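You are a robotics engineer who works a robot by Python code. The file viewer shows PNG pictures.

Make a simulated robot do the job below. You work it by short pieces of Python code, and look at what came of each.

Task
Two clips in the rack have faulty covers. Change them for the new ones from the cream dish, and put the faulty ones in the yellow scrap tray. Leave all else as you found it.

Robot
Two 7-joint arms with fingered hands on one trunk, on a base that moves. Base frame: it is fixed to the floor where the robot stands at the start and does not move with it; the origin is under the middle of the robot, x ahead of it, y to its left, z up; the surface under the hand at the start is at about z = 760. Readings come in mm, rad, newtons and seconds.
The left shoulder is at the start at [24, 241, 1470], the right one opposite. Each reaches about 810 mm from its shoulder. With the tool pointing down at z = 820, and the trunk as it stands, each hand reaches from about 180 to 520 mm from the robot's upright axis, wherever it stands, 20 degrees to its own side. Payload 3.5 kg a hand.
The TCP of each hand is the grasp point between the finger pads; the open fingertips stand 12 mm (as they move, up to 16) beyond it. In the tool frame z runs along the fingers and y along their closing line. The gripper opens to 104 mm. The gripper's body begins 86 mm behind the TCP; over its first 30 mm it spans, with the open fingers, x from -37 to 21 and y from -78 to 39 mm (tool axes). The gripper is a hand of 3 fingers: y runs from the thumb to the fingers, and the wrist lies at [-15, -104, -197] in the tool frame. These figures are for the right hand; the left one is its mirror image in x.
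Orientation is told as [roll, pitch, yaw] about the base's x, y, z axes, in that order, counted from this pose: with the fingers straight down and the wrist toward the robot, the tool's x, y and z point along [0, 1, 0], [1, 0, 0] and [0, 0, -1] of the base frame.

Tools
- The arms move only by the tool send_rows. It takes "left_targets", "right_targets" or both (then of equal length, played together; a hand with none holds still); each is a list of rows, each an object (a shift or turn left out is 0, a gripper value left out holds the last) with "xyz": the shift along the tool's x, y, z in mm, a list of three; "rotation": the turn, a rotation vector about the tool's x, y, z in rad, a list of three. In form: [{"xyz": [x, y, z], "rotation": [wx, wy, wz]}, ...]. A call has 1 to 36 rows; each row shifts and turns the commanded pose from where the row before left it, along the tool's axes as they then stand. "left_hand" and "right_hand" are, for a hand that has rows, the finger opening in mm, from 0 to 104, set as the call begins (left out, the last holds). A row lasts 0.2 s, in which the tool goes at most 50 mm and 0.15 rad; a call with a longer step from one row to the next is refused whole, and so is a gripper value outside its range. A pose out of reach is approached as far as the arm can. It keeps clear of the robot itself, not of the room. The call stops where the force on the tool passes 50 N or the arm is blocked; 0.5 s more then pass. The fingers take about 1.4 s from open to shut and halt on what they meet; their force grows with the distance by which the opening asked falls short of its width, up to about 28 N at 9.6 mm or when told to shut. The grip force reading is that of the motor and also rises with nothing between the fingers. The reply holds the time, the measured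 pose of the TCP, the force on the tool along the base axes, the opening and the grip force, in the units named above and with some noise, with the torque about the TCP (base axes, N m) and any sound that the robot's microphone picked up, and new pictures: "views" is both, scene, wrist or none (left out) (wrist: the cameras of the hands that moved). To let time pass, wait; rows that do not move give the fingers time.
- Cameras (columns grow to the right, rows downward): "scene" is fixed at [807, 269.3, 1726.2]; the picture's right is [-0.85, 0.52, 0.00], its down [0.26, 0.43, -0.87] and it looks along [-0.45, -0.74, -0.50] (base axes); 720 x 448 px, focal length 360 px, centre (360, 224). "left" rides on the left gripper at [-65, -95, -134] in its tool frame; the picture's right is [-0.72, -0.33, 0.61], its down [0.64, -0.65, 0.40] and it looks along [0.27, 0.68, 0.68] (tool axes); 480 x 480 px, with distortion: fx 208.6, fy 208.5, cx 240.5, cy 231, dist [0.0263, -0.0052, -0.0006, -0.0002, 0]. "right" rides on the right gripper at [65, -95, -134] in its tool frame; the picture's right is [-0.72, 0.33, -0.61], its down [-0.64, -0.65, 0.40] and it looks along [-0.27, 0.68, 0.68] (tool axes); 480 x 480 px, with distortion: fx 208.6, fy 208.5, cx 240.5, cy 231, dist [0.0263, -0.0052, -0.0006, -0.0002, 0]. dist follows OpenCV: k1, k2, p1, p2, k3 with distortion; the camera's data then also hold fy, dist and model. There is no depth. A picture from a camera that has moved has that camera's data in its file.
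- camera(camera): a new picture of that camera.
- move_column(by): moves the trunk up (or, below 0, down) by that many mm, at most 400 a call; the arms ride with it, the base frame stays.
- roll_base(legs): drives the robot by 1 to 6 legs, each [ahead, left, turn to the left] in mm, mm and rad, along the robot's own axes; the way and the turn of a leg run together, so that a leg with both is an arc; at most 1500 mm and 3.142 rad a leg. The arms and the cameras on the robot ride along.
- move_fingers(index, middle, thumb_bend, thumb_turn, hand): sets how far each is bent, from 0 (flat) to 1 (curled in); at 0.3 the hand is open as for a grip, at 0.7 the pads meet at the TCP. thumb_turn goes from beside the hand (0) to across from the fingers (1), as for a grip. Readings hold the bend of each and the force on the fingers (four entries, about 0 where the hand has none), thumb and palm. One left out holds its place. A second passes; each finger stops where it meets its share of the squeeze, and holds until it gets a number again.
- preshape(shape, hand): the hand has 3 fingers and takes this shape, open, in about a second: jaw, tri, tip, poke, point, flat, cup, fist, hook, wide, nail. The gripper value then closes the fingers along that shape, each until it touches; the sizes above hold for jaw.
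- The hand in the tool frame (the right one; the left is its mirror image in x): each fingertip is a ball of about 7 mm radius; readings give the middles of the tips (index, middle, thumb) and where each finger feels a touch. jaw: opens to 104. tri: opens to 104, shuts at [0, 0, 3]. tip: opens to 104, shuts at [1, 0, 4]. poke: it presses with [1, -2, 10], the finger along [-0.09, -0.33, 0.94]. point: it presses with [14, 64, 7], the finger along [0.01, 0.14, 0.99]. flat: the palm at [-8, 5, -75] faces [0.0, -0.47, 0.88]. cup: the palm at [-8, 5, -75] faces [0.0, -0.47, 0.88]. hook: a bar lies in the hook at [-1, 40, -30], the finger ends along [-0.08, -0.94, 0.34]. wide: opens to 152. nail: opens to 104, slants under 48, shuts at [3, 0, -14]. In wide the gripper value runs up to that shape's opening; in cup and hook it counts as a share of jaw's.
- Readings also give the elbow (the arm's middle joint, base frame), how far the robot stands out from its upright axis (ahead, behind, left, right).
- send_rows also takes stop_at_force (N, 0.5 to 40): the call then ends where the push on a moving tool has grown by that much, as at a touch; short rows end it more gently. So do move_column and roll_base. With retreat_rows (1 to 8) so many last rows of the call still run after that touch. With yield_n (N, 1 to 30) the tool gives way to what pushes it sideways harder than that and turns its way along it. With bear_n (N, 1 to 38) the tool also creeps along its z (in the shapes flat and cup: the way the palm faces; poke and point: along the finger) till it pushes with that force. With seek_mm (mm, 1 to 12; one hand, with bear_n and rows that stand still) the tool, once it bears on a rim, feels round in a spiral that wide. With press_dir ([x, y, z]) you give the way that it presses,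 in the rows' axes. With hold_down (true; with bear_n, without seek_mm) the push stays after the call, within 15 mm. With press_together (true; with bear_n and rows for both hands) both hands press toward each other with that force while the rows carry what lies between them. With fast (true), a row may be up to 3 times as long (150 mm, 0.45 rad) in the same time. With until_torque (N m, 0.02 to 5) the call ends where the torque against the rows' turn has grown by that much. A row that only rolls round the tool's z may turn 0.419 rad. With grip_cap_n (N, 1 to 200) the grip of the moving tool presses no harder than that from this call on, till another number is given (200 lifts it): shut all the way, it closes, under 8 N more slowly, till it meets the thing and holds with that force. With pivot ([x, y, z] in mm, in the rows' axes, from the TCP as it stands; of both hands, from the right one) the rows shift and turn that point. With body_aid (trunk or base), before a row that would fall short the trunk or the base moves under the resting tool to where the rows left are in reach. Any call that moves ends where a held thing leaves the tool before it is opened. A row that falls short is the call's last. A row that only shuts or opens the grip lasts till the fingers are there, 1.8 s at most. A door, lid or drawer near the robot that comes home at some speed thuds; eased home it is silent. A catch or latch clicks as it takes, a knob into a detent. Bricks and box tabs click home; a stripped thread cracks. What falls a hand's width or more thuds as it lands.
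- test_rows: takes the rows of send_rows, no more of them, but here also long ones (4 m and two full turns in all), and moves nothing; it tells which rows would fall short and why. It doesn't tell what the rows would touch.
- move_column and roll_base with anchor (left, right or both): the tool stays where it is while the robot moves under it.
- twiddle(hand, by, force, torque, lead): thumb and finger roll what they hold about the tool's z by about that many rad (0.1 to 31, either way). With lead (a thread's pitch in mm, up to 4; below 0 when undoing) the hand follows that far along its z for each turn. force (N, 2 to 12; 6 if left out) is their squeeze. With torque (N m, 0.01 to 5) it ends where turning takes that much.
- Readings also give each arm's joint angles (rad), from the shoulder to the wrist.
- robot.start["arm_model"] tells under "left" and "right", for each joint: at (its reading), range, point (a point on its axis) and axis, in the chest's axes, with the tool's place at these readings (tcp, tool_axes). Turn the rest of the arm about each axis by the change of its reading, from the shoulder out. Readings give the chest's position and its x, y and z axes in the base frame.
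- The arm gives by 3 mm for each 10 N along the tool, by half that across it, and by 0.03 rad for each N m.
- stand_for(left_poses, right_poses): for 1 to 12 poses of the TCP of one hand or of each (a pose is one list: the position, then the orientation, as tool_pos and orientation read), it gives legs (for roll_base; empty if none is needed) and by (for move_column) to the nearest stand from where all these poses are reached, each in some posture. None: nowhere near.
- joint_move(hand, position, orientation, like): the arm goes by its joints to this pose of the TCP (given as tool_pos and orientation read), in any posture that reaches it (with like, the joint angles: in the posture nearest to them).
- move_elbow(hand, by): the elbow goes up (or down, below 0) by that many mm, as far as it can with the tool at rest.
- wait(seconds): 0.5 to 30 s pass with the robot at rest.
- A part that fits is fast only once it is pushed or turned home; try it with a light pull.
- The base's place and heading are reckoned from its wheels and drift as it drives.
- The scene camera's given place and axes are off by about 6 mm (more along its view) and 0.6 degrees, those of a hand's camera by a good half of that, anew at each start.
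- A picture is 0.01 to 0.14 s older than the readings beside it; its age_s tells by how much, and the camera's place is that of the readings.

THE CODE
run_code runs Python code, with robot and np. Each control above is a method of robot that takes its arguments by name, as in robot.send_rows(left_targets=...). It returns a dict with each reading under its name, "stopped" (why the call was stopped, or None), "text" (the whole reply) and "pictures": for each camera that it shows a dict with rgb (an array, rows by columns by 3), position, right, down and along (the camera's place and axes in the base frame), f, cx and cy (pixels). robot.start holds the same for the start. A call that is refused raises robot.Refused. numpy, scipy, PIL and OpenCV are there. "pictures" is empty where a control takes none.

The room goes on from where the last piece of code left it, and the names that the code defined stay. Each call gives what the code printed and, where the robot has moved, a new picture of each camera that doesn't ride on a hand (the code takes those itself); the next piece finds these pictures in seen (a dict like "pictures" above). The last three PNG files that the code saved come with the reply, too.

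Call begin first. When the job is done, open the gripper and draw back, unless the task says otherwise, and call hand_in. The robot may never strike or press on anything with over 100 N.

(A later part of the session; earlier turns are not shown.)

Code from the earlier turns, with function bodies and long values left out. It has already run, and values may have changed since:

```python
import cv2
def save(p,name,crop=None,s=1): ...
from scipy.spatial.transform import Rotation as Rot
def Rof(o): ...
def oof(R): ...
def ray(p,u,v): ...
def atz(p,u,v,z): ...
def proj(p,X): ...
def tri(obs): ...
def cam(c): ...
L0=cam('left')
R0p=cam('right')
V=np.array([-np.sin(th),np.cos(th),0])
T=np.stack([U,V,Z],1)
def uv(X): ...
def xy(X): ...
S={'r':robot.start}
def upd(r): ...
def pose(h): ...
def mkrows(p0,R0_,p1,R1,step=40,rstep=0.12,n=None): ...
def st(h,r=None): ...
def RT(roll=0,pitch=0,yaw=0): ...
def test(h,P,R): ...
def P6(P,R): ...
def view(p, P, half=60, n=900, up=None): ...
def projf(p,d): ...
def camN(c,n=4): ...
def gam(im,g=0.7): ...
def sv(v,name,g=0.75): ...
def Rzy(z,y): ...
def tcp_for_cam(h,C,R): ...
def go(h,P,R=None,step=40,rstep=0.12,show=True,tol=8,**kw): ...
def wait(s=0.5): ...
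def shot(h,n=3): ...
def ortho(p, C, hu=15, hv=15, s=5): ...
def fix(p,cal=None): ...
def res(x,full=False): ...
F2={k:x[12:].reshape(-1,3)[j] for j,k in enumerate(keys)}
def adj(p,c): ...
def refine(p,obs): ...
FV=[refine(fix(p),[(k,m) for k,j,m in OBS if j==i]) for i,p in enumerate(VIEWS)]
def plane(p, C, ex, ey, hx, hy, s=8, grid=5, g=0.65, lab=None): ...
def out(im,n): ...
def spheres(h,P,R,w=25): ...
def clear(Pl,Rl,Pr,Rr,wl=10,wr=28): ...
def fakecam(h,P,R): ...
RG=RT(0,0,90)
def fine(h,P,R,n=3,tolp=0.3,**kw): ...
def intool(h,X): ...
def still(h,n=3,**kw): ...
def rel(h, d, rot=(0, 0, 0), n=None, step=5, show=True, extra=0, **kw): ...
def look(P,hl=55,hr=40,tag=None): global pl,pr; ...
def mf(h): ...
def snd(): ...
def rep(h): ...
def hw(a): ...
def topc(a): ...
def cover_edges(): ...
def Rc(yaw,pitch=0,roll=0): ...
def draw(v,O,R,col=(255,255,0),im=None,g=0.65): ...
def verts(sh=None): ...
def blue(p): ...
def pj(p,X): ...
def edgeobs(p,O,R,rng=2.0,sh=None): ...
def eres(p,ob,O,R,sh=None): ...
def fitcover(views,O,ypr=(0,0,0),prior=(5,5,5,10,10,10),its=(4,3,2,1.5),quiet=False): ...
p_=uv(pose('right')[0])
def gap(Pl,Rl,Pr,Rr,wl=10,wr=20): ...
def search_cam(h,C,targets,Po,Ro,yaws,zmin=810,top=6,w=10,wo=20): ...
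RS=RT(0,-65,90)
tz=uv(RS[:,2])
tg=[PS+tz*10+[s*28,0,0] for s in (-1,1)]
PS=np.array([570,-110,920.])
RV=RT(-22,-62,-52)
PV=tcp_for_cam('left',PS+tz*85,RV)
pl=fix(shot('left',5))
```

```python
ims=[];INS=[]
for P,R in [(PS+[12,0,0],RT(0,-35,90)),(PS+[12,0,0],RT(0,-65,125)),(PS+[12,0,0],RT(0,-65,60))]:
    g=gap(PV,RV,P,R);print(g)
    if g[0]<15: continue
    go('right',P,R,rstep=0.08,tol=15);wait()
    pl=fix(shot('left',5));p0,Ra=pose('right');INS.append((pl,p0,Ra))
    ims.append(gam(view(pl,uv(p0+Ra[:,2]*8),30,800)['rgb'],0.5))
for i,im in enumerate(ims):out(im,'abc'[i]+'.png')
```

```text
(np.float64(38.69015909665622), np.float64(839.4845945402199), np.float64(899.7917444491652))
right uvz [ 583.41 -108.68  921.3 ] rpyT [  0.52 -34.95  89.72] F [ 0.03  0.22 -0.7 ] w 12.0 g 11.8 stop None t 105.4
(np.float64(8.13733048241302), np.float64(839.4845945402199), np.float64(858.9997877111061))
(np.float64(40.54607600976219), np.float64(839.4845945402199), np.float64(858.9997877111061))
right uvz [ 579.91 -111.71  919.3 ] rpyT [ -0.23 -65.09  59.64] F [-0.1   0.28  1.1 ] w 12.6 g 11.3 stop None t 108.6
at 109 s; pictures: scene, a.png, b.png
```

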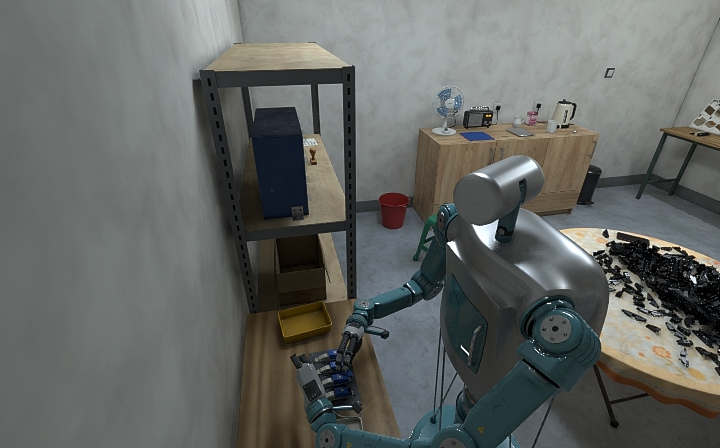

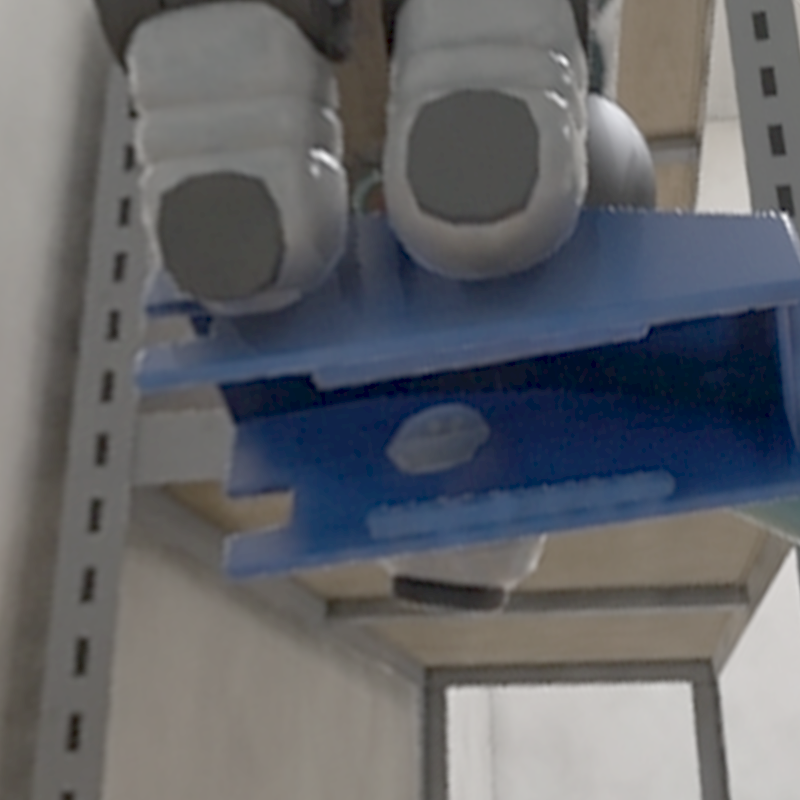

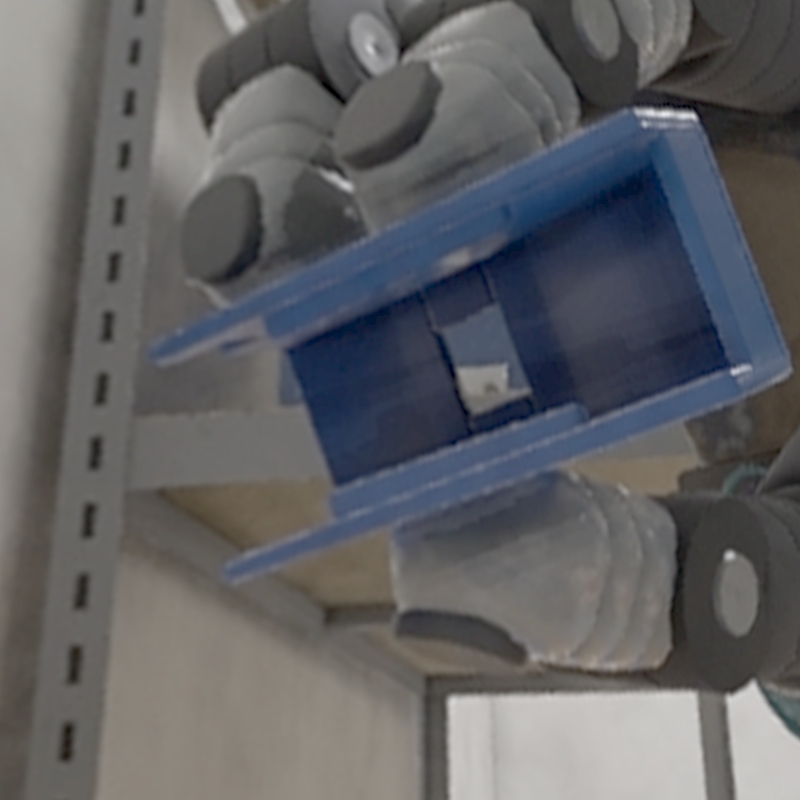

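```python
go('right',PS,RS,tol=15)
go('left',PV+[15,110,0],RV)
go('left',[620,170,900],RT(0,-40,-40))
go('right',[585,-40,880],RT(0,-10,55))
go('right',[585,-15,800],RT(0,0,55))
for i in range(12):
    z=pose('right')[0][2]
    rel('right',[0,0,-8 if z>792 else -1.5],extra=3,show=False);rep('right')
    if mf('right')[2]>1.5 or z<778:break
```

```text
right uvz [ 571.27 -108.8   920.2 ] rpyT [ -0.34 -65.09  90.69] F [-1.32 -0.46 -0.4 ] w 12.6 g 11.8 stop None t 110.5
left uvz [700.63 -55.24 897.7 ] rpyT [-22.75 -61.82 -51.29] F [ 0.06  0.13 -0.2 ] w 10.3 g 0.2 stop None t 111.6
left uvz [617.32 169.67 899.7 ] rpyT [  0.11 -39.94 -39.89] F [ 0.35 -0.09  0.8 ] w 10.3 g 0.0 stop None t 113.3
right uvz [585.08 -41.14 879.6 ] rpyT [  0.34 -10.14  54.77] F [-0.38 -0.13  0.2 ] w 12.5 g 11.9 stop None t 115.8
right uvz [586.39 -15.25 799.7 ] rpyT [-0.52  0.17 55.05] F [0.19 0.07 0.1 ] w 12.5 g 11.9 stop None t 117.1
[585.09 -14.54 791.7 ] [-0.52  0.06 55.05] F [ 0.07  0.07 -0.17] Tq [-0.02  0.   -0.01] w 12.5 g 12.3 None []
[584.82 -15.9  790.3 ] [-0.52  0.06 55.05] F [-0.07 -0.3  -0.21] Tq [-0.04 -0.    0.  ] w 12.5 g 11.7 None []
[583.28 -14.53 788.7 ] [-0.52  0.06 55.05] F [ 0.14  0.18 -0.03] Tq [ 0.05  0.02 -0.02] w 12.7 g 11.9 None []
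[583.5  -14.25 786.7 ] [-0.52  0.06 55.05] F [-0.24 -0.15 -0.03] Tq [-0.01 -0.01  0.  ] w 13.2 g 12.1 None []
[584.36 -14.9  785.8 ] [-0.52  0.06 55.05] F [-0.02 -0.11 -0.09] Tq [-0.    0.01  0.02] w 13.2 g 11.7 None []
[584.35 -14.26 784.7 ] [-0.52  0.06 55.05] F [-0.22  0.15  0.05] Tq [-0.02 -0.01  0.  ] w 13.1 g 11.4 None []
[585.74 -13.99 783.4 ] [-0.52  0.06 55.05] F [ 0.2  -0.29 -0.08] Tq [-0.01 -0.   -0.04] w 13.1 g 12.6 None []
[585.4  -14.53 781.3 ] [-0.52  0.06 55.05] F [ 0.16 -0.1   0.04] Tq [ 0.02  0.02 -0.02] w 13.1 g 12.1 None []
[583.53 -14.02 780.6 ] [-0.52  0.06 55.05] F [ 0.16 -0.12  0.25] Tq [-0.01 -0.01 -0.04] w 13.0 g 11.9 None []
[584.21 -15.37 779.3 ] [-0.46 -0.11 55.11] F [0.28 0.08 1.79] Tq [0.01 0.   0.03] w 13.1 g 11.8 None []
at 126 s; pictures: scene
```

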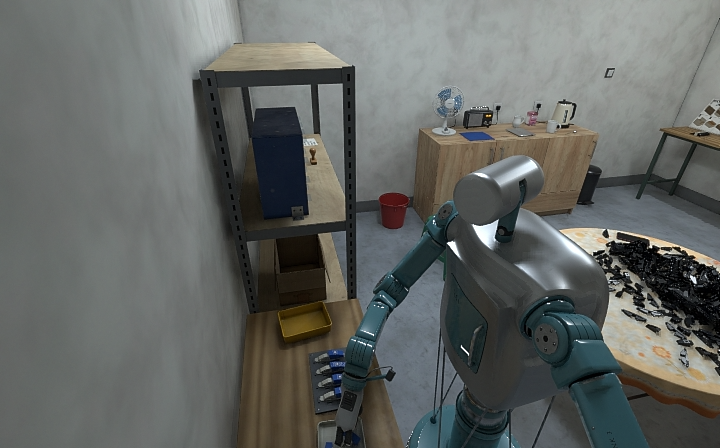

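```python
still('right',5,right_hand=27)
rel('right',[0,0,50],step=8)
pr=fix(shot('right'));pl=fix(shot('left'))
x1=fitcover([pr,pl],[583.4,-14.7,764.5],(-35,0,0),prior=(2,2,0.5,3,0.5,0.5))
out(np.hstack([draw(view(q,x1[:3]+[0,0,10],70,800),x1[:3],Rc(*x1[3:])) for q in (pl,pr)]),'a.png')
go('right',[560,-230,880],RT(0,0,70))
def lean(R,deg): return Rot.from_rotvec(V*np.radians(deg)).as_matrix()@R   # + : the wrist leans away from the robot
PK=np.array([-1,-2,10.])
for v in (-136,-228):
  for ln in (0,10,20):
    R=lean(RT(0,-25,-90),ln);P=np.array([612,v,791])-uv(R@PK)
    print(v,ln,end=' ');r=robot.test_rows(left_targets=mkrows(*pose('left'),xy(P),R));print(r['text'].split('\n')[0])
```

```text
right uvz [586.7  -14.92 827.3 ] rpyT [-0.46  0.   55.11] F [-0.41 -0.35  0.8 ] w 25.0 g 0.0 stop None t 130.1
fit [582.98 -13.63 766.93 -37.48   0.02   1.09] sd [0.28 0.24 0.13 0.4  0.4  0.87] n [34, 39] rms 0.36
right uvz [ 557.62 -229.6   881.2 ] rpyT [ 0.06 -0.29 70.01] F [-0.02 -0.54  1.  ] w 25.0 g 0.0 stop None t 131.8
-136 0 every row is in reach
-136 10 every row is in reach
-136 20 every row is in reach
-228 0 every row is in reach
-228 10 every row is in reach
-228 20 left hand would fall short: row 11 (row 11: the arm is stretched; short by 5.0 mm and 0.017 rad; the last pose is in reach with the trunk moved by -100.0 mm; with body_aid the robot looks for a place from which the rows are in reach)
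at 132 s; pictures: scene, a.png
```

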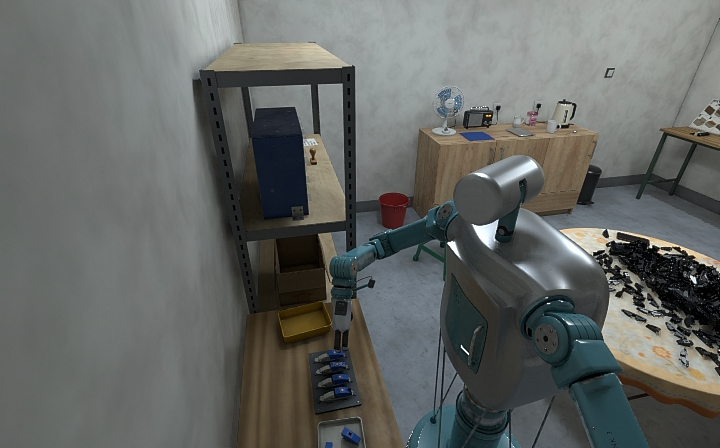

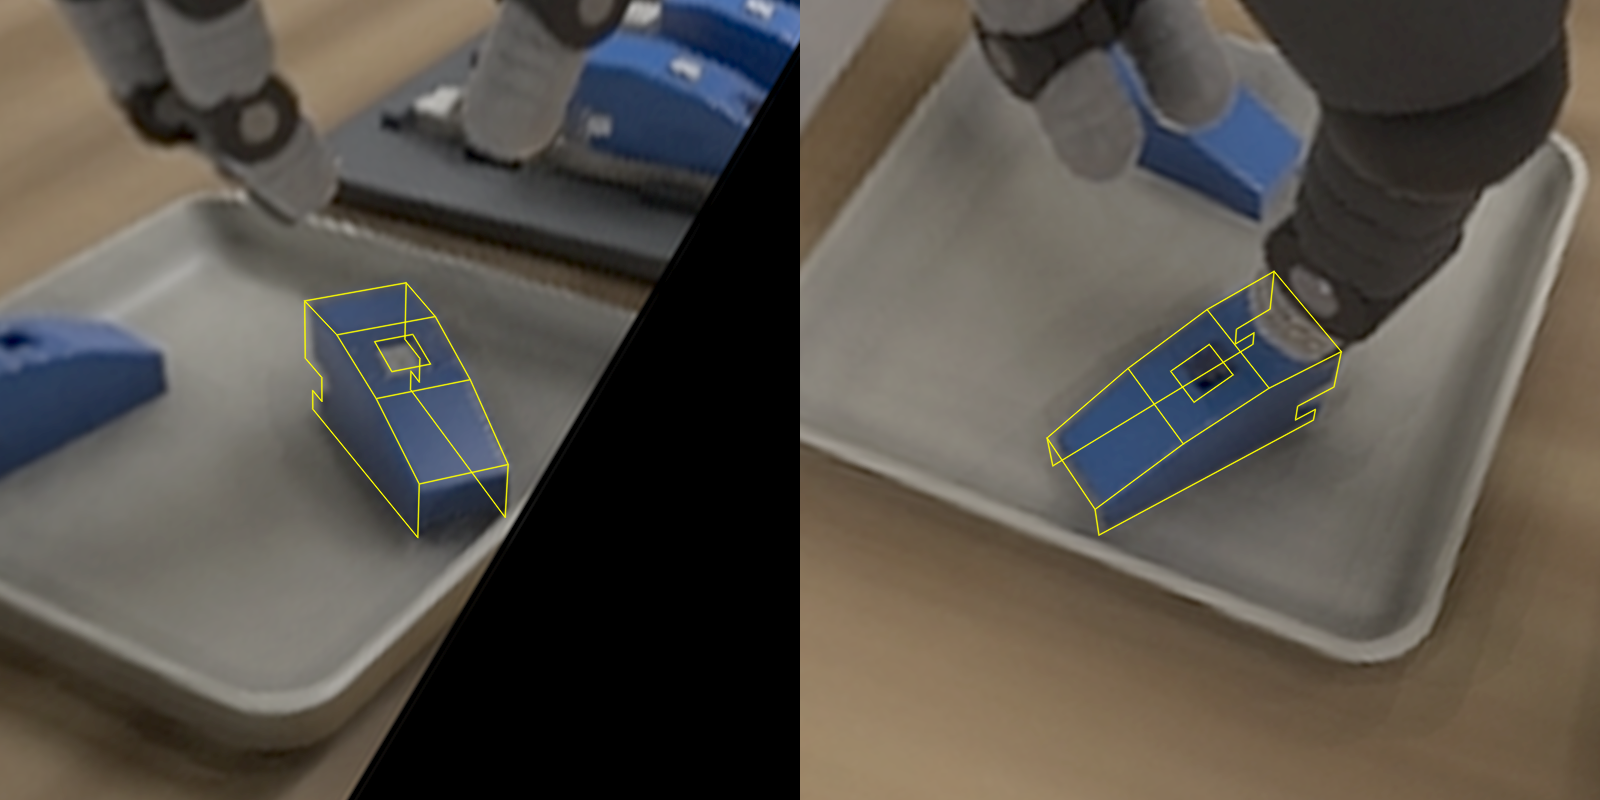

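```python
r=upd(robot.preshape(shape='poke',hand='left'));print(r['left_fingertips'],r['left_bend'])
RH=lean(RT(0,-25,-90),15)
def holdP(u,v,z): return np.array([u,v,z])-uv(RH@PK)
go('right',[560,-250,860],RT(0,0,70))
go('left',holdP(620,-20,880),RH)
go('left',holdP(615,-136,815),RH,step=20)
wait();print(S['r']['left_fingertips'],S['r']['left_joint angles'],uv(S['r']['left_elbow']))
look([615,-130,830],80,80)
```

```text
[[-1.1, 5.9, 5.0], [8.3, -2.7, -42.2], [-11.5, 0.9, -37.4]] [0.66, 0.9, 1.0, 0.92]
right uvz [ 561.53 -249.53  858.2 ] rpyT [ 0.52  0.23 69.83] F [0.17 1.01 0.5 ] w 25.0 g 0.2 stop None t 134.2
left uvz [624.04 -16.26 889.6 ] rpyT [-16.39 -24.06 -83.2 ] F [ 0.38 -0.18  1.4 ] w 0.1 g 0.0 stop None t 136.4
left uvz [ 620.7 -134.4  825.3] rpyT [-16.39 -24.06 -83.2 ] F [ 0.38 -0.18  0.2 ] w 0.1 g 0.1 stop None t 138.3
[[-1.8, -0.7, 2.9], [9.3, -3.0, -46.5], [-6.2, -2.6, -40.7]] [1.265, 0.288, -1.587, 0.908, -0.588, 0.944, 1.731] [ 450.24  181.72 1060.1 ]
at 139 s; pictures: scene, a.png
```

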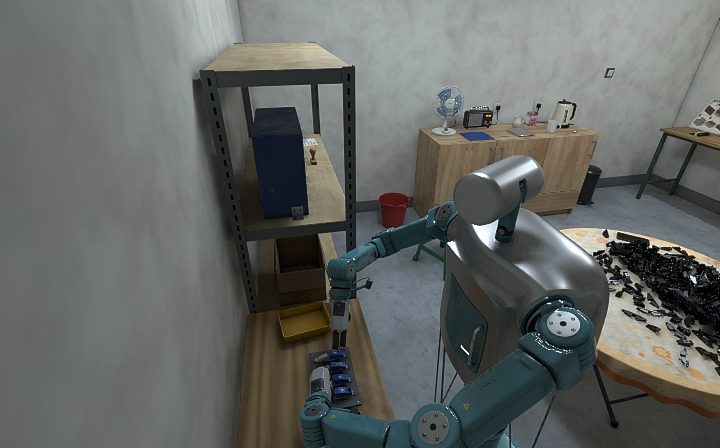

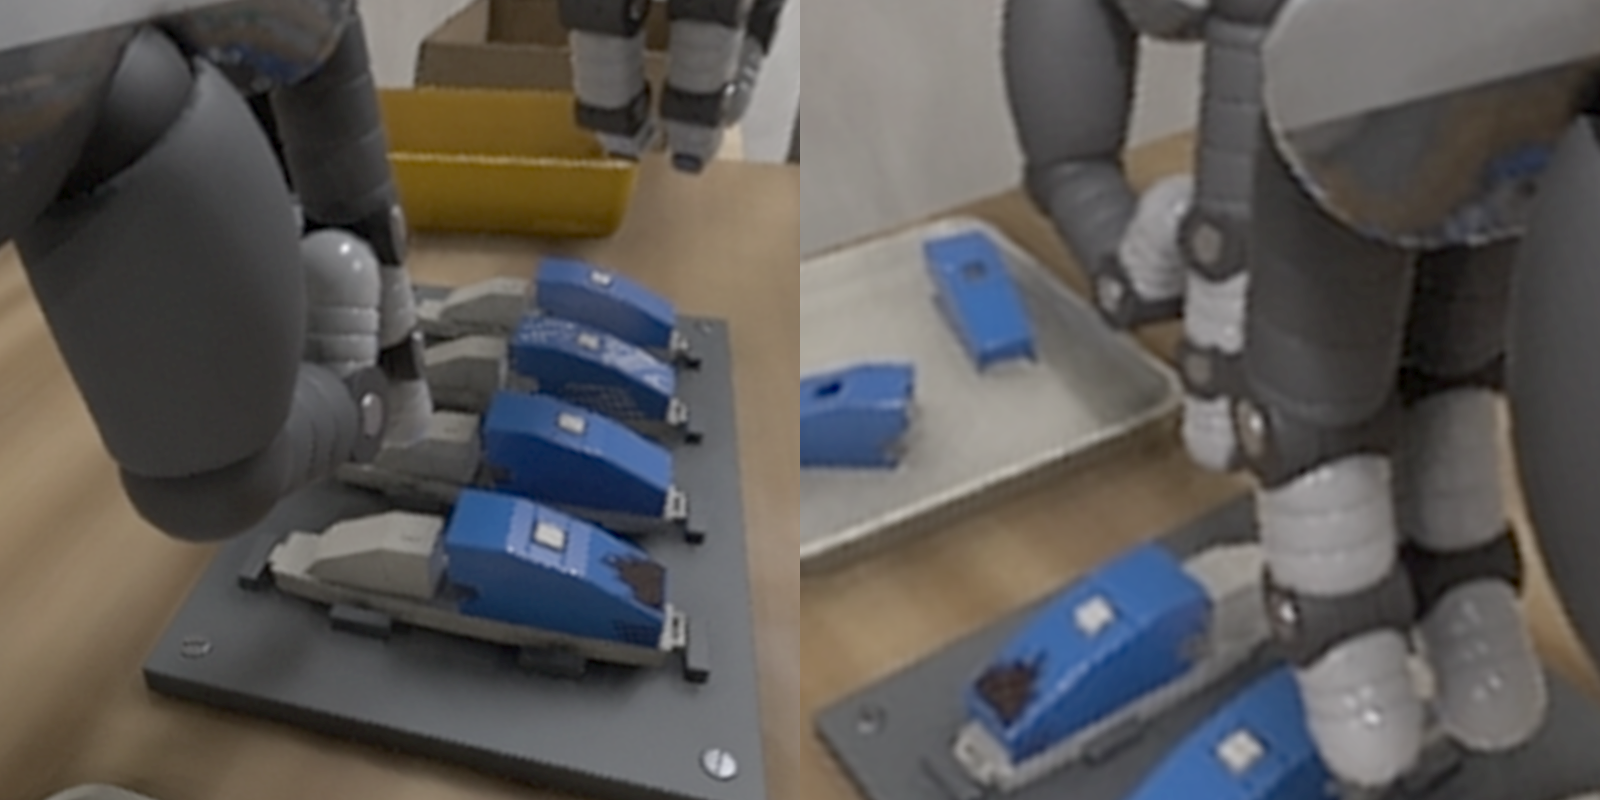

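```python
va=view(pl,[615,-130,830],80,800);vb=view(pr,[615,-130,830],80,800)
for nm,a,b in [('thumb ip',(370,412),(313,292)),('dip',(412,350),(405,370)),('pip',(398,215),(405,240)),('thumbtip',(340,265),(365,215))]:
    X,e=tri([(va,*a),(vb,*b)]);print(nm,intool('left',X),uv(X),e)
def sph2(h,P,R,L):
    L=np.array(L,float);return np.array(P)+L[:,:3]@(T.T@R).T,L[:,3]
LP=[(-1.8,-0.7,2.9,7.5),(-4,8,-12,9),(-7,17,-35,11),(-9,25,-55,11),(-10,28,-75,14),(15,28,-75,14),(12,20,-45,11),(-12,-18,-32,11),(0,-40,-38,13),(-2,-40,-70,22),(8,-15,-105,33),(12,-62,-148,40),(15,-104,-197,50),(-68,-103,-142,25)]
def RJ(w): return [(6,w/2+7,4,7.5),(-11,w/2+7,4,7.5),(0,-w/2-7,3,8),(7,w/2+17,-11,9.5),(-13,w/2+19,-8,9.5),(8,w/2+23,-35,11),(-16,w/2+26,-32,11),(10,30,-72,14),(-15,30,-72,14),(0,-w/2-18,-18,10),(0,-w/2-28,-42,13),(0,-42,-72,22),(-8,-15,-105,33),(-12,-62,-148,40),(-15,-104,-197,50),(68,-103,-142,25)]
def gap2(Pl,Rl,Pr,Rr,w=25):
    a,ra=sph2('left',Pl,Rl,LP);b,rb=sph2('right',Pr,Rr,RJ(w))
    D=np.linalg.norm(a[:,None]-b[None],axis=-1)-ra[:,None]-rb[None]
    return round(D.min(),1),np.unravel_index(D.argmin(),D.shape)
PK=np.array([-1.8,-0.7,2.9])
for ll in (10,20,30):
  for pit in (-25,-40):
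    RH=lean(RT(0,pit,-90),ll)
    for lr in (0,-10,-20):
        Rr=lean(RG,lr);Pr=np.array([584,-136,786.5])-uv(Rr@[0,0,4])
        print(ll,pit,lr,[gap2(holdP(614,-136,798),RH,Pr+[0,0,dz],Rr) for dz in (0,25)])
```

```text
thumb ip [-12.13 -20.85 -27.16] [ 613.02 -104.04  843.81] [0.2, 0.2]
dip [-10.68   4.24 -11.28] [ 613.48 -133.49  839.76] [0.0, 0.0]
pip [-16.01  14.11 -36.83] [ 615.37 -131.66  867.54] [0.7, 0.7]
thumbtip [-10.66  -2.69 -42.62] [ 620.04 -113.98  864.39] [1.3, 1.3]
10 -25 0 [(np.float64(-10.4), (np.int64(7), np.int64(6))), (np.float64(-9.3), (np.int64(7), np.int64(4)))]
10 -25 -10 [(np.float64(-5.2), (np.int64(7), np.int64(6))), (np.float64(-6.9), (np.int64(7), np.int64(4)))]
10 -25 -20 [(np.float64(1.0), (np.int64(7), np.int64(6))), (np.float64(-4.0), (np.int64(7), np.int64(4)))]
10 -40 0 [(np.float64(-11.7), (np.int64(7), np.int64(6))), (np.float64(-7.1), (np.int64(7), np.int64(4)))]
10 -40 -10 [(np.float64(-5.5), (np.int64(7), np.int64(6))), (np.float64(-4.1), (np.int64(7), np.int64(4)))]
10 -40 -20 [(np.float64(-0.6), (np.int64(7), np.int64(4))), (np.float64(-1.1), (np.int64(7), np.int64(4)))]
20 -25 0 [(np.float64(-6.8), (np.int64(7), np.int64(6))), (np.float64(-4.7), (np.int64(7), np.int64(4)))]
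20 -25 -10 [(np.float64(-1.1), (np.int64(7), np.int64(6))), (np.float64(-2.4), (np.int64(7), np.int64(4)))]
20 -25 -20 [(np.float64(5.3), (np.int64(7), np.int64(6))), (np.float64(0.3), (np.int64(7), np.int64(4)))]
20 -40 0 [(np.float64(-10.0), (np.int64(7), np.int64(6))), (np.float64(-5.2), (np.int64(7), np.int64(4)))]
20 -40 -10 [(np.float64(-3.4), (np.int64(7), np.int64(6))), (np.float64(-2.3), (np.int64(7), np.int64(4)))]
20 -40 -20 [(np.float64(2.4), (np.int64(7), np.int64(4))), (np.float64(0.7), (np.int64(7), np.int64(4)))]
30 -25 0 [(np.float64(-2.8), (np.int64(7), np.int64(6))), (np.float64(-0.1), (np.int64(7), np.int64(4)))]
30 -25 -10 [(np.float64(3.2), (np.int64(7), np.int64(6))), (np.float64(2.2), (np.int64(7), np.int64(4)))]
30 -25 -20 [(np.float64(9.7), (np.int64(7), np.int64(6))), (np.float64(4.9), (np.int64(7), np.int64(4)))]
30 -40 0 [(np.float64(-7.5), (np.int64(7), np.int64(6))), (np.float64(-2.6), (np.int64(7), np.int64(4)))]
30 -40 -10 [(np.float64(-0.7), (np.int64(7), np.int64(6))), (np.float64(0.3), (np.int64(7), np.int64(4)))]
30 -40 -20 [(np.float64(5.2), (np.int64(7), np.int64(4))), (np.float64(3.3), (np.int64(7), np.int64(4)))]
at 139 s; pictures: none, as the robot has not moved
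```

```python
LP[7]=(-6,-22,-30,11)
RH=lean(RT(0,-22,-92),24);RR=lean(RG,-15)
def gripP(u,v,z,R): return np.array([u,v,z])-uv(R@[0,0,3.5])
print([gap2(holdP(615.5,-136,796),RH,gripP(585,-136,786+dz,RR),RR) for dz in (0,10,25,40)])
test('left',holdP(615.5,-136.3,796),RH)
go('left',holdP(615.5,-136.3,815),RH,step=10)
fine('left',holdP(615.5,-136.3,803),RH,tolp=0.8)
def tip(h,i=0):
    p0,Ra=pose(h);return uv(p0+Ra@np.array(S['r'][h+'_fingertips'][i]))
print(tip('left'))
rel('left',[0,0,-10],step=1,stop_at_force=2);print(tip('left'),S['r'].get('left_touch'),S['r']['left_finger forces'])
look([610,-136,795],50,50)
```

```text
[(np.float64(9.9), (np.int64(7), np.int64(6))), (np.float64(7.8), (np.int64(7), np.int64(4))), (np.float64(7.8), (np.int64(7), np.int64(4))), (np.float64(12.4), (np.int64(7), np.int64(1)))]
every row is in reach
left fingertips at the last pose, as now bent (base frame): [[534.0, -331.0, 795.0], [569.0, -322.0, 831.0], [553.0, -318.0, 832.0]]
left uvz [ 617.12 -135.66  815.9 ] rpyT [-26.24 -21.08 -82.4 ] F [-0.46  1.01 -0.1 ] w 0.1 g 0.0 stop None t 139.7
left uvz [ 618.23 -135.8   805.4 ] rpyT [-25.38 -20.68 -82.74] F [-0.76 -0.26 -0.4 ] w 0.1 g 0.0 stop None t 142.8
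[ 615.38 -136.16  803.42]
left uvz [ 615.91 -135.55  797.4 ] rpyT [-25.38 -20.68 -82.74] F [-0.42  0.28  0.7 ] w 0.1 g 0.1 stop None t 145.5
[ 613.07 -135.91  795.42] None [0.1, 0.1, 0.0, 0.0, 0.0, 0.0]
at 145 s; pictures: scene, a.png
```

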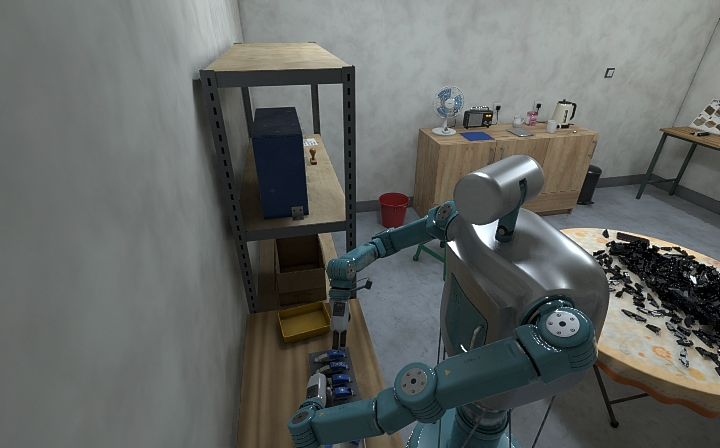

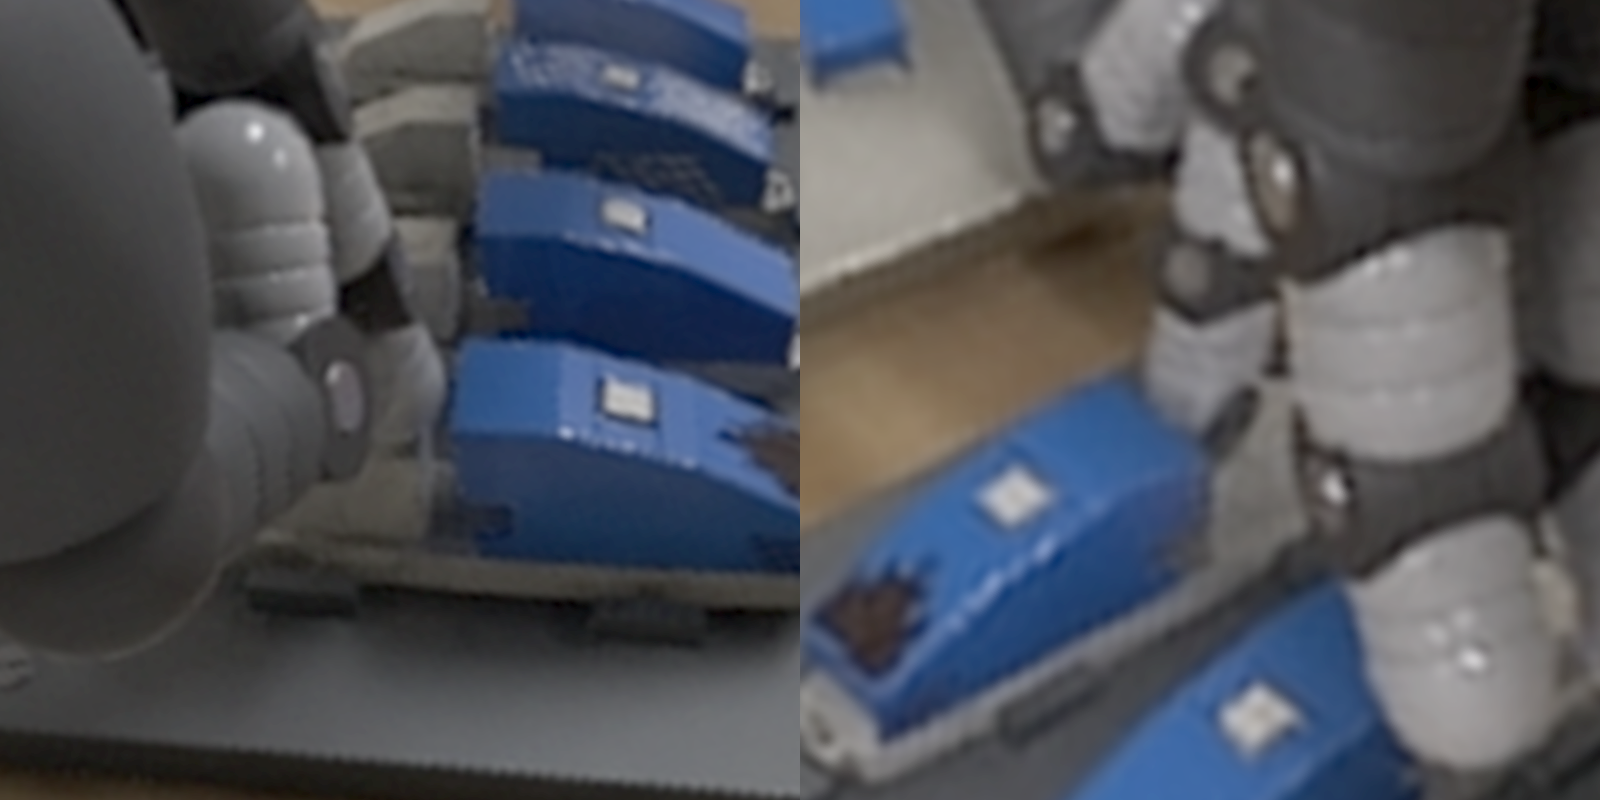

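```python
rel('left',[2,-0.3,0],extra=2);print(tip('left'))
def pdir(h,d): return [float(a) for a in pose(h)[1].T@xy(d)]
r=still('left',8,bear_n=15,hold_down=True,press_dir=pdir('left',[0,0,-1]));rep('left');print(tip('left'),r.get('left_touch'),r['left_finger forces'],r['left_fingertips'])
print(r['text'][:600])
look([610,-136,795],50,50)
```

```text
left uvz [ 615.91 -135.55  797.4 ] rpyT [-25.38 -20.68 -82.74] F [-0.6 -0.1 -0.2] w 0.1 g 0.0 stop None t 145.7
[ 613.07 -135.91  795.42]
[ 614.45 -134.69  798.1 ] [-25.38 -20.68 -82.74] F [0.5  0.07 2.4 ] Tq [-0.01  0.01  0.02] w 0.1 g 0.1 None []
[ 611.6  -135.05  796.12] [[2.6, 1.6, 9.0], None, None] [2.5, 0.0, 0.1, 0.0, 0.0, 0.0] [[-1.8, -0.7, 2.9], [9.3, -3.0, -46.5], [-6.2, -2.6, -40.7]]
time_s: 146.1
left_tool_pos: [535.4, -330.2, 798.1]
left_orientation: [-0.443, -0.361, -1.781]
left_wrist_force: [0.5, -0.1, 2.4]
left_still pressing with: 15
left_torque: [-0.01, 0.01, 0.02]
left_width: 0.1
left_grip_force: 0.1
left_shape: poke
left_bend: [0.71, 0.93, 1.0, 1.0]
left_finger forces: [2.5, 0.0, 0.1, 0.0, 0.0, 0.0]
left_fingertips: [[-1.8, -0.7, 2.9], [9.3, -3.0, -46.5], [-6.2, -2.6, -40.7]]
left_touch: [[2.6, 1.6, 9.0], -, -]
left_joint angles: [1.232, -0.042, -1.614, 0.232, -0.52, 1.332, 1.632]
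left_elbow: [449.3, -69.4, 1048.6]
left hand out of reach, approached as far as the
at 146 s; pictures: scene, a.png
```

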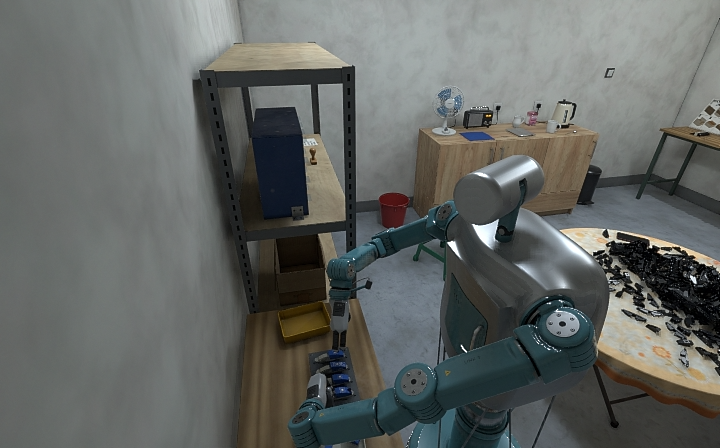

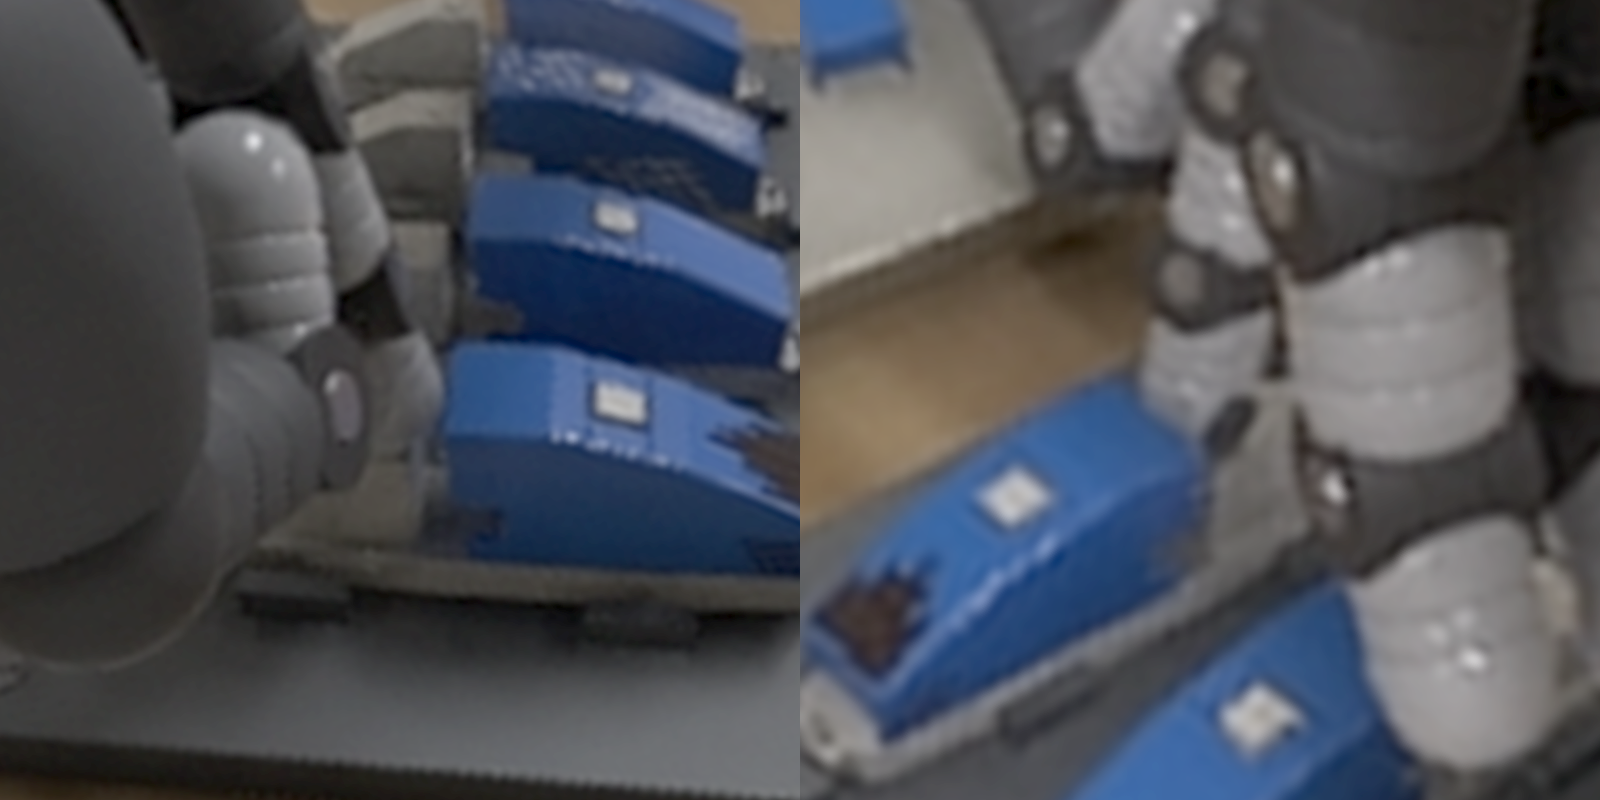

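```python
rel('left',[0,0,25],step=5)
RH0=lean(RT(0,-22,-92),10)
go('left',[600,-60,880],RH0)
go('right',[540,-260,880],RT(0,0,50))
print('left foot',uv(tri([(L0,735/2,574/2),(R0p,120/2,524/2)])[0]),uv(atz(L0,735/2,574/2,0)),'right foot',uv(atz(R0p,272/2,740/2,0)))
for z in (150,250,350):
    print(z,[round(float(np.linalg.norm(atz(L0,u/2,v/2,z)[:2]))) for u,v in [(708,790),(740,725),(820,697),(900,703),(958,722)]])
print(S['r']['robot x, y, heading'],uv(S['r']['left_elbow']),uv(S['r']['right_elbow']))
```

```text
left uvz [ 614.69 -136.29  818.9 ] rpyT [-25.38 -20.57 -82.74] F [-0.38  0.18 -0.4 ] w 0.1 g 0.0 stop None t 147.5
left uvz [600.01 -58.37 879.3 ] rpyT [-11.12 -22.29 -87.79] F [ 0.61 -0.84  0.1 ] w 0.1 g 0.1 stop None t 148.5
right uvz [ 539.9  -260.39  880.6 ] rpyT [-0.23 -0.29 50.3 ] F [-0.07  0.19  0.6 ] w 25.0 g 0.1 stop None t 149.6
left foot [497.88  58.47 -15.45] [499.67  59.85   0.  ] right foot [ 482.5  -503.57    0.  ]
150 [252, 251, 243, 244, 245]
250 [234, 242, 240, 241, 240]
350 [217, 233, 237, 238, 236]
[62.5, -148.2, -0.337] [ 431.48  270.41 1099.4 ] [ 313.68 -559.89 1006.7 ]
at 150 s; pictures: scene
```

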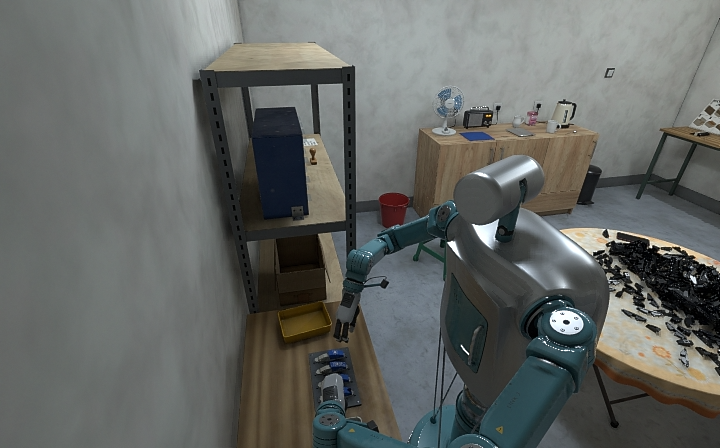

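```python
POST=np.array([473,-572.])
def postgap():
    e=uv(S['r']['right_elbow']);p0,Ra=pose('right');w=uv(p0+Ra@[-15,-104,-197.])
    return round(min(np.linalg.norm((e+(w-e)*t)[:2]-POST) for t in np.linspace(0,1,11)))
go('left',[580,40,890],RT(0,-22,-60))
go('right',[520,-170,880],RT(0,0,50));print(uv(S['r']['right_elbow']),postgap())
r=upd(robot.move_elbow(hand='right',by=-60));print(uv(S['r']['right_elbow']),postgap(),r['right_joint angles'])
e=uv(S['r']['right_elbow'])
if np.linalg.norm(e[:2]+[65,0]-POST)>130:
    r=upd(robot.roll_base(legs=[[65,0,0]]));print(r['stopped'],r['robot x, y, heading'],postgap());st('left');st('right')
```

```text
left uvz [580.    39.31 891.9 ] rpyT [  0.4  -22.4  -59.77] F [-0.54  0.34 -0.3 ] w 0.1 g 0.1 stop None t 151.0
right uvz [ 519.17 -171.23  879.5 ] rpyT [-0.17 -0.17 50.18] F [-0.58  0.43  0.4 ] w 25.0 g 0.0 stop None t 152.1
[ 345.97 -490.84  968.9 ] 151
[ 295.42 -410.32  911.5 ] 239 [0.445, 0.229, -0.527, 2.189, 0.524, -1.646, -0.068]
None [126.6, -168.4, -0.333] 194
left uvz [645.3   40.14 890.7 ] rpyT [  0.23 -22.06 -59.71] F [-0.83  0.56 -0.4 ] w 0.1 g 0.1 stop None t 154.4
right uvz [ 586.35 -171.23  880.1 ] rpyT [ 0.   -0.17 50.35] F [ 0.39 -0.5  -0.4 ] w 25.0 g 0.0 stop None t 154.4
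at 154 s; pictures: scene
```

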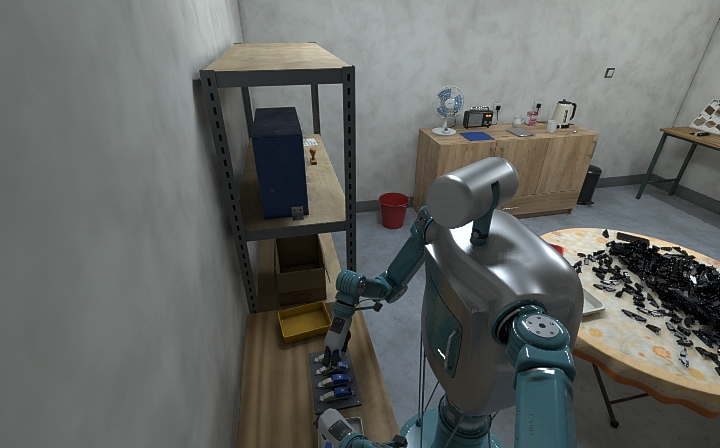

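```python
TPL={'s1':7,'s2':10,'s3':10,'s4':9,'nl':7,'fl':7,'nr':9,'fr':9}
def detect(p,keys=None,rng=5,thr=0.75):
    o=[]
    for k in keys or F2:
        s=5;t=cv2.GaussianBlur(cv2.cvtColor(ortho(FV[TPL[k]],F2[k],5,5,s),cv2.COLOR_RGB2GRAY),(0,0),1.5)
        im=cv2.cvtColor(ortho(p,F2[k],5+rng,5+rng,s),cv2.COLOR_RGB2GRAY)
        if (im==0).mean()>0.02:continue
        c=cv2.matchTemplate(im,t,cv2.TM_CCOEFF_NORMED);_,mx,_,(x,y)=cv2.minMaxLoc(c)
        if mx<thr:continue
        d=np.array([-(y/s-rng),-(x/s-rng),0]);o.append((k,d,mx,pj(p,F2[k]+d)))
    return o
NV=[]
for h,P,R in [('right',[590,-200,850],RT(0,0,45)),('right',[585,-136,845],RT(0,0,90)),('right',[560,-230,880],RT(0,0,60)),('left',[610,-90,850],RT(0,0,-45))]:
    go(h,P,R);wait();p=fix(shot(h));NV.append(p);print(postgap())
    for k,d,mx,m in detect(p):print('  ',k,d,'%.2f'%mx)
```

```text
right uvz [ 588.02 -200.52  850.2 ] rpyT [-0.06 -0.17 45.25] F [-0.    0.32 -0.3 ] w 25.0 g 0.0 stop None t 155.2
194
   s1 [-0.  -0.4  0. ] 0.95
   s2 [0.4 0.4 0. ] 0.95
   s3 [0.6 0.4 0. ] 0.96
   s4 [ 0.6 -0.   0. ] 0.93
right uvz [ 585.77 -135.4   844.5 ] rpyT [-0.17  0.4  89.54] F [-0.53 -0.61  0.3 ] w 25.0 g 0.0 stop None t 157.5
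170
   s1 [0.6 1.  0. ] 0.95
   s2 [1.2 1.4 0. ] 0.99
   s3 [1.2 1.  0. ] 0.98
right uvz [ 560.16 -229.88  880.5 ] rpyT [ 0.06 -0.46 60.15] F [-0.67  0.4  -0.5 ] w 25.0 g 0.0 stop None t 159.5
157
   s1 [-0.6 -2.2  0. ] 0.92
   s2 [-0.4 -1.   0. ] 0.95
   s3 [ 0.2 -0.6  0. ] 0.92
   s4 [-0.  -0.6  0. ] 0.95
   nr [ 0.2 -0.4  0. ] 0.85
left uvz [608.85 -88.75 848.8 ] rpyT [ -0.06   0.11 -44.93] F [-0.02 -0.54 -0.1 ] w 0.1 g 0.0 stop None t 161.7
157
   s1 [ 1.2 -0.4  0. ] 0.97
   s2 [1.4 0.2 0. ] 0.93
   s3 [1.2 0.4 0. ] 0.89
   s4 [ 0.8 -0.2  0. ] 0.90
   nl [1.4 0.6 0. ] 0.90
at 162 s; pictures: scene
```

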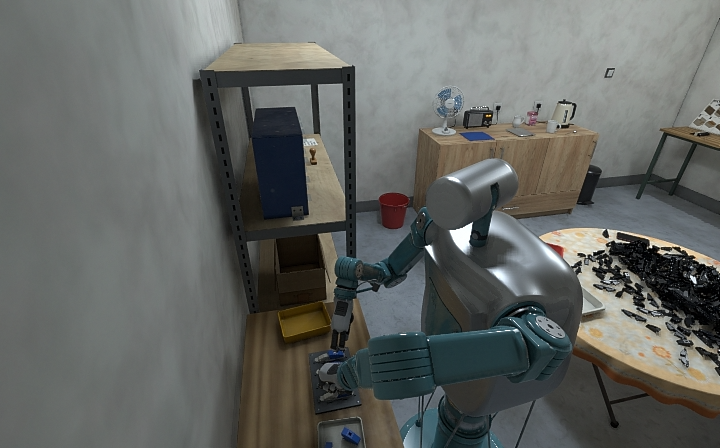

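```python
go('left',holdP(616,-136.6,830),RH,step=20)
print(S['r']['left_joint angles'],uv(S['r']['left_elbow']))
fine('left',holdP(616,-136.6,802),RH,tolp=0.8);print(tip('left'))
rel('left',[0,0,-10],step=1,stop_at_force=2);print(tip('left'),S['r'].get('left_touch'),S['r']['left_finger forces'])
look([610,-136,795],50,50)
```

```text
left uvz [ 619.64 -137.11  834.  ] rpyT [-25.5  -20.97 -82.8 ] F [1.01 0.46 0.  ] w 0.1 g 0.0 stop None t 164.2
[1.566, 0.284, -2.206, 1.18, 0.091, 0.812, 1.536] [ 538.53  184.35 1126.9 ]
left uvz [ 617.85 -135.93  805.4 ] rpyT [-25.55 -21.03 -82.63] F [0.05 0.76 0.3 ] w 0.1 g 0.1 stop None t 167.8
[ 614.74 -137.59  804.95]
left uvz [ 618.09 -137.22  795.7 ] rpyT [-25.55 -21.03 -82.63] F [-0.5  -0.07  1.8 ] w 0.1 g 0.1 stop stopped in row 10 (left hand): the force on the tool changed by as much as was asked; the commanded pose now lies on the row's line, as far along as the tool got t 170.7
[ 615.63 -138.88  794.48] [[1.0, -1.2, 7.9], None, None] [2.0, 0.1, 0.0, 0.0, 0.0, 0.0]
at 171 s; pictures: scene, a.png
```

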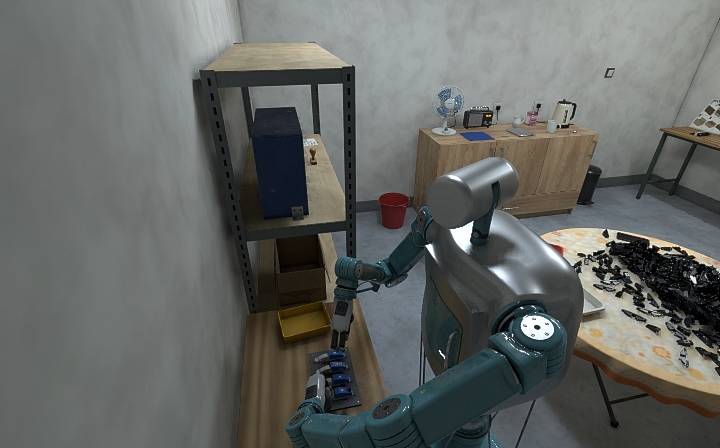

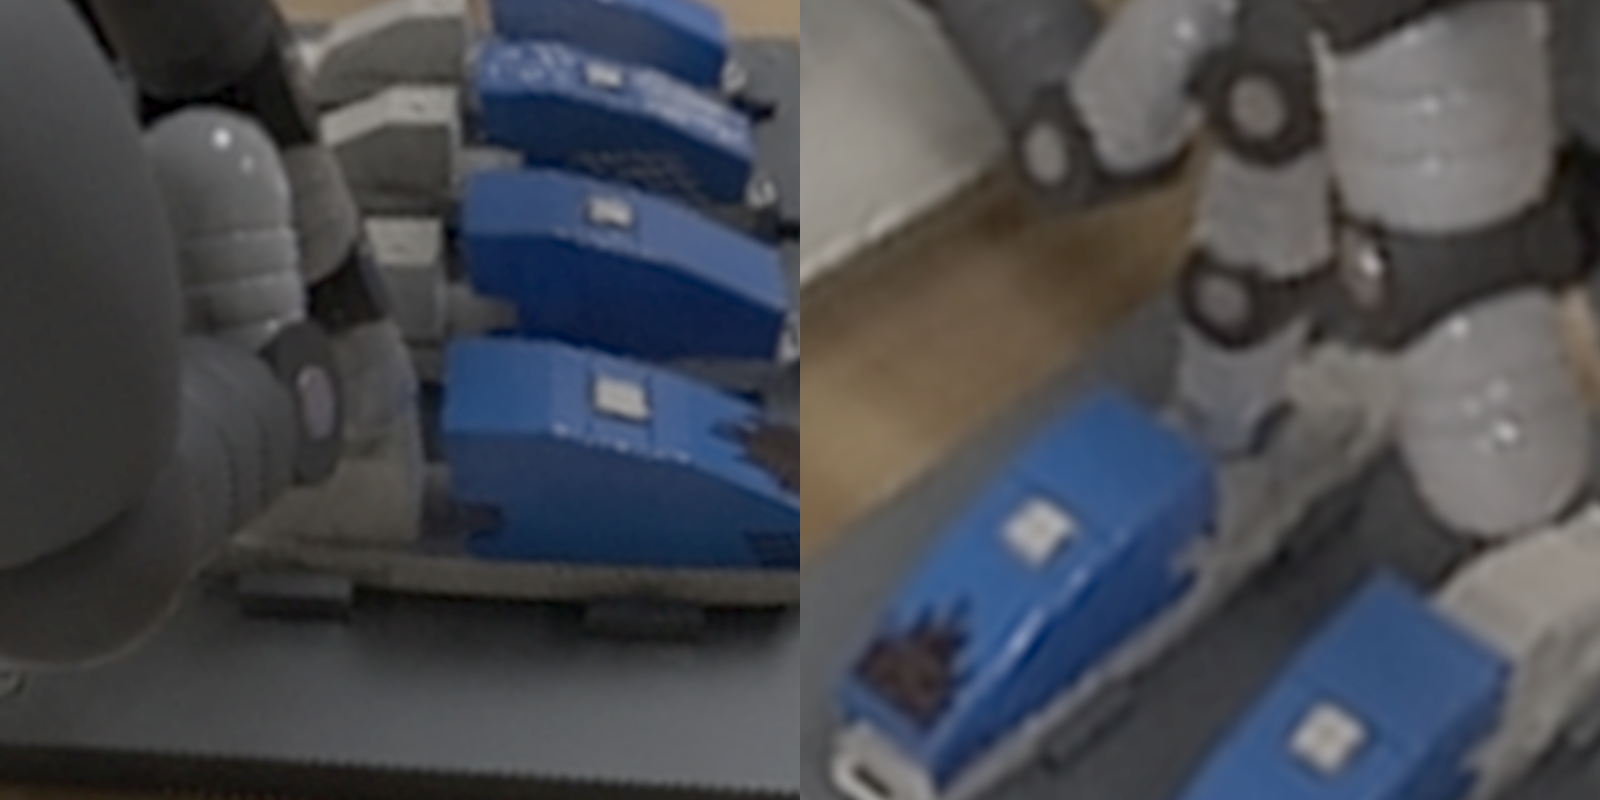

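```python
rel('left',[0,0,2.5],extra=2,show=False);print(tip('left'))
for i in range(4):
    e=np.array([615,-136.6,0])-tip('left');e[2]=0
    if np.linalg.norm(e)<1:break
    rel('left',e*0.8,extra=2,show=False);print(tip('left'))
r=still('left',15,bear_n=15,hold_down=True,press_dir=pdir('left',[0,0,-1]));rep('left');print(tip('left'),r.get('left_touch'),r['left_finger forces'],r['left_fingertips'])
wait(1);rep('left');print(tip('left'))
look([610,-136,795],50,50)
```

```text
[ 616.22 -138.14  796.38]
[ 615.05 -136.    796.17]
[ 617.53 -135.62  797.  ] [-25.61 -21.49 -82.74] F [-1.16  1.79 14.06] Tq [-0.11  0.02 -0.02] w 0.1 g 0.1 None []
[ 615.06 -137.28  795.8 ] [[3.0, 2.6, 10.2], None, None] [15.7, 0.0, 0.0, 0.0, 0.0, 0.0] [[-1.7, 0.8, 2.6], [9.3, -3.0, -46.5], [-6.2, -2.6, -40.7]]
[ 617.82 -135.84  796.5 ] [-25.61 -21.49 -82.74] F [-0.89  2.19 15.56] Tq [-0.1   0.03 -0.02] w 0.1 g 0.1 None []
[ 614.96 -136.52  794.32]
at 177 s; pictures: scene, a.png
```

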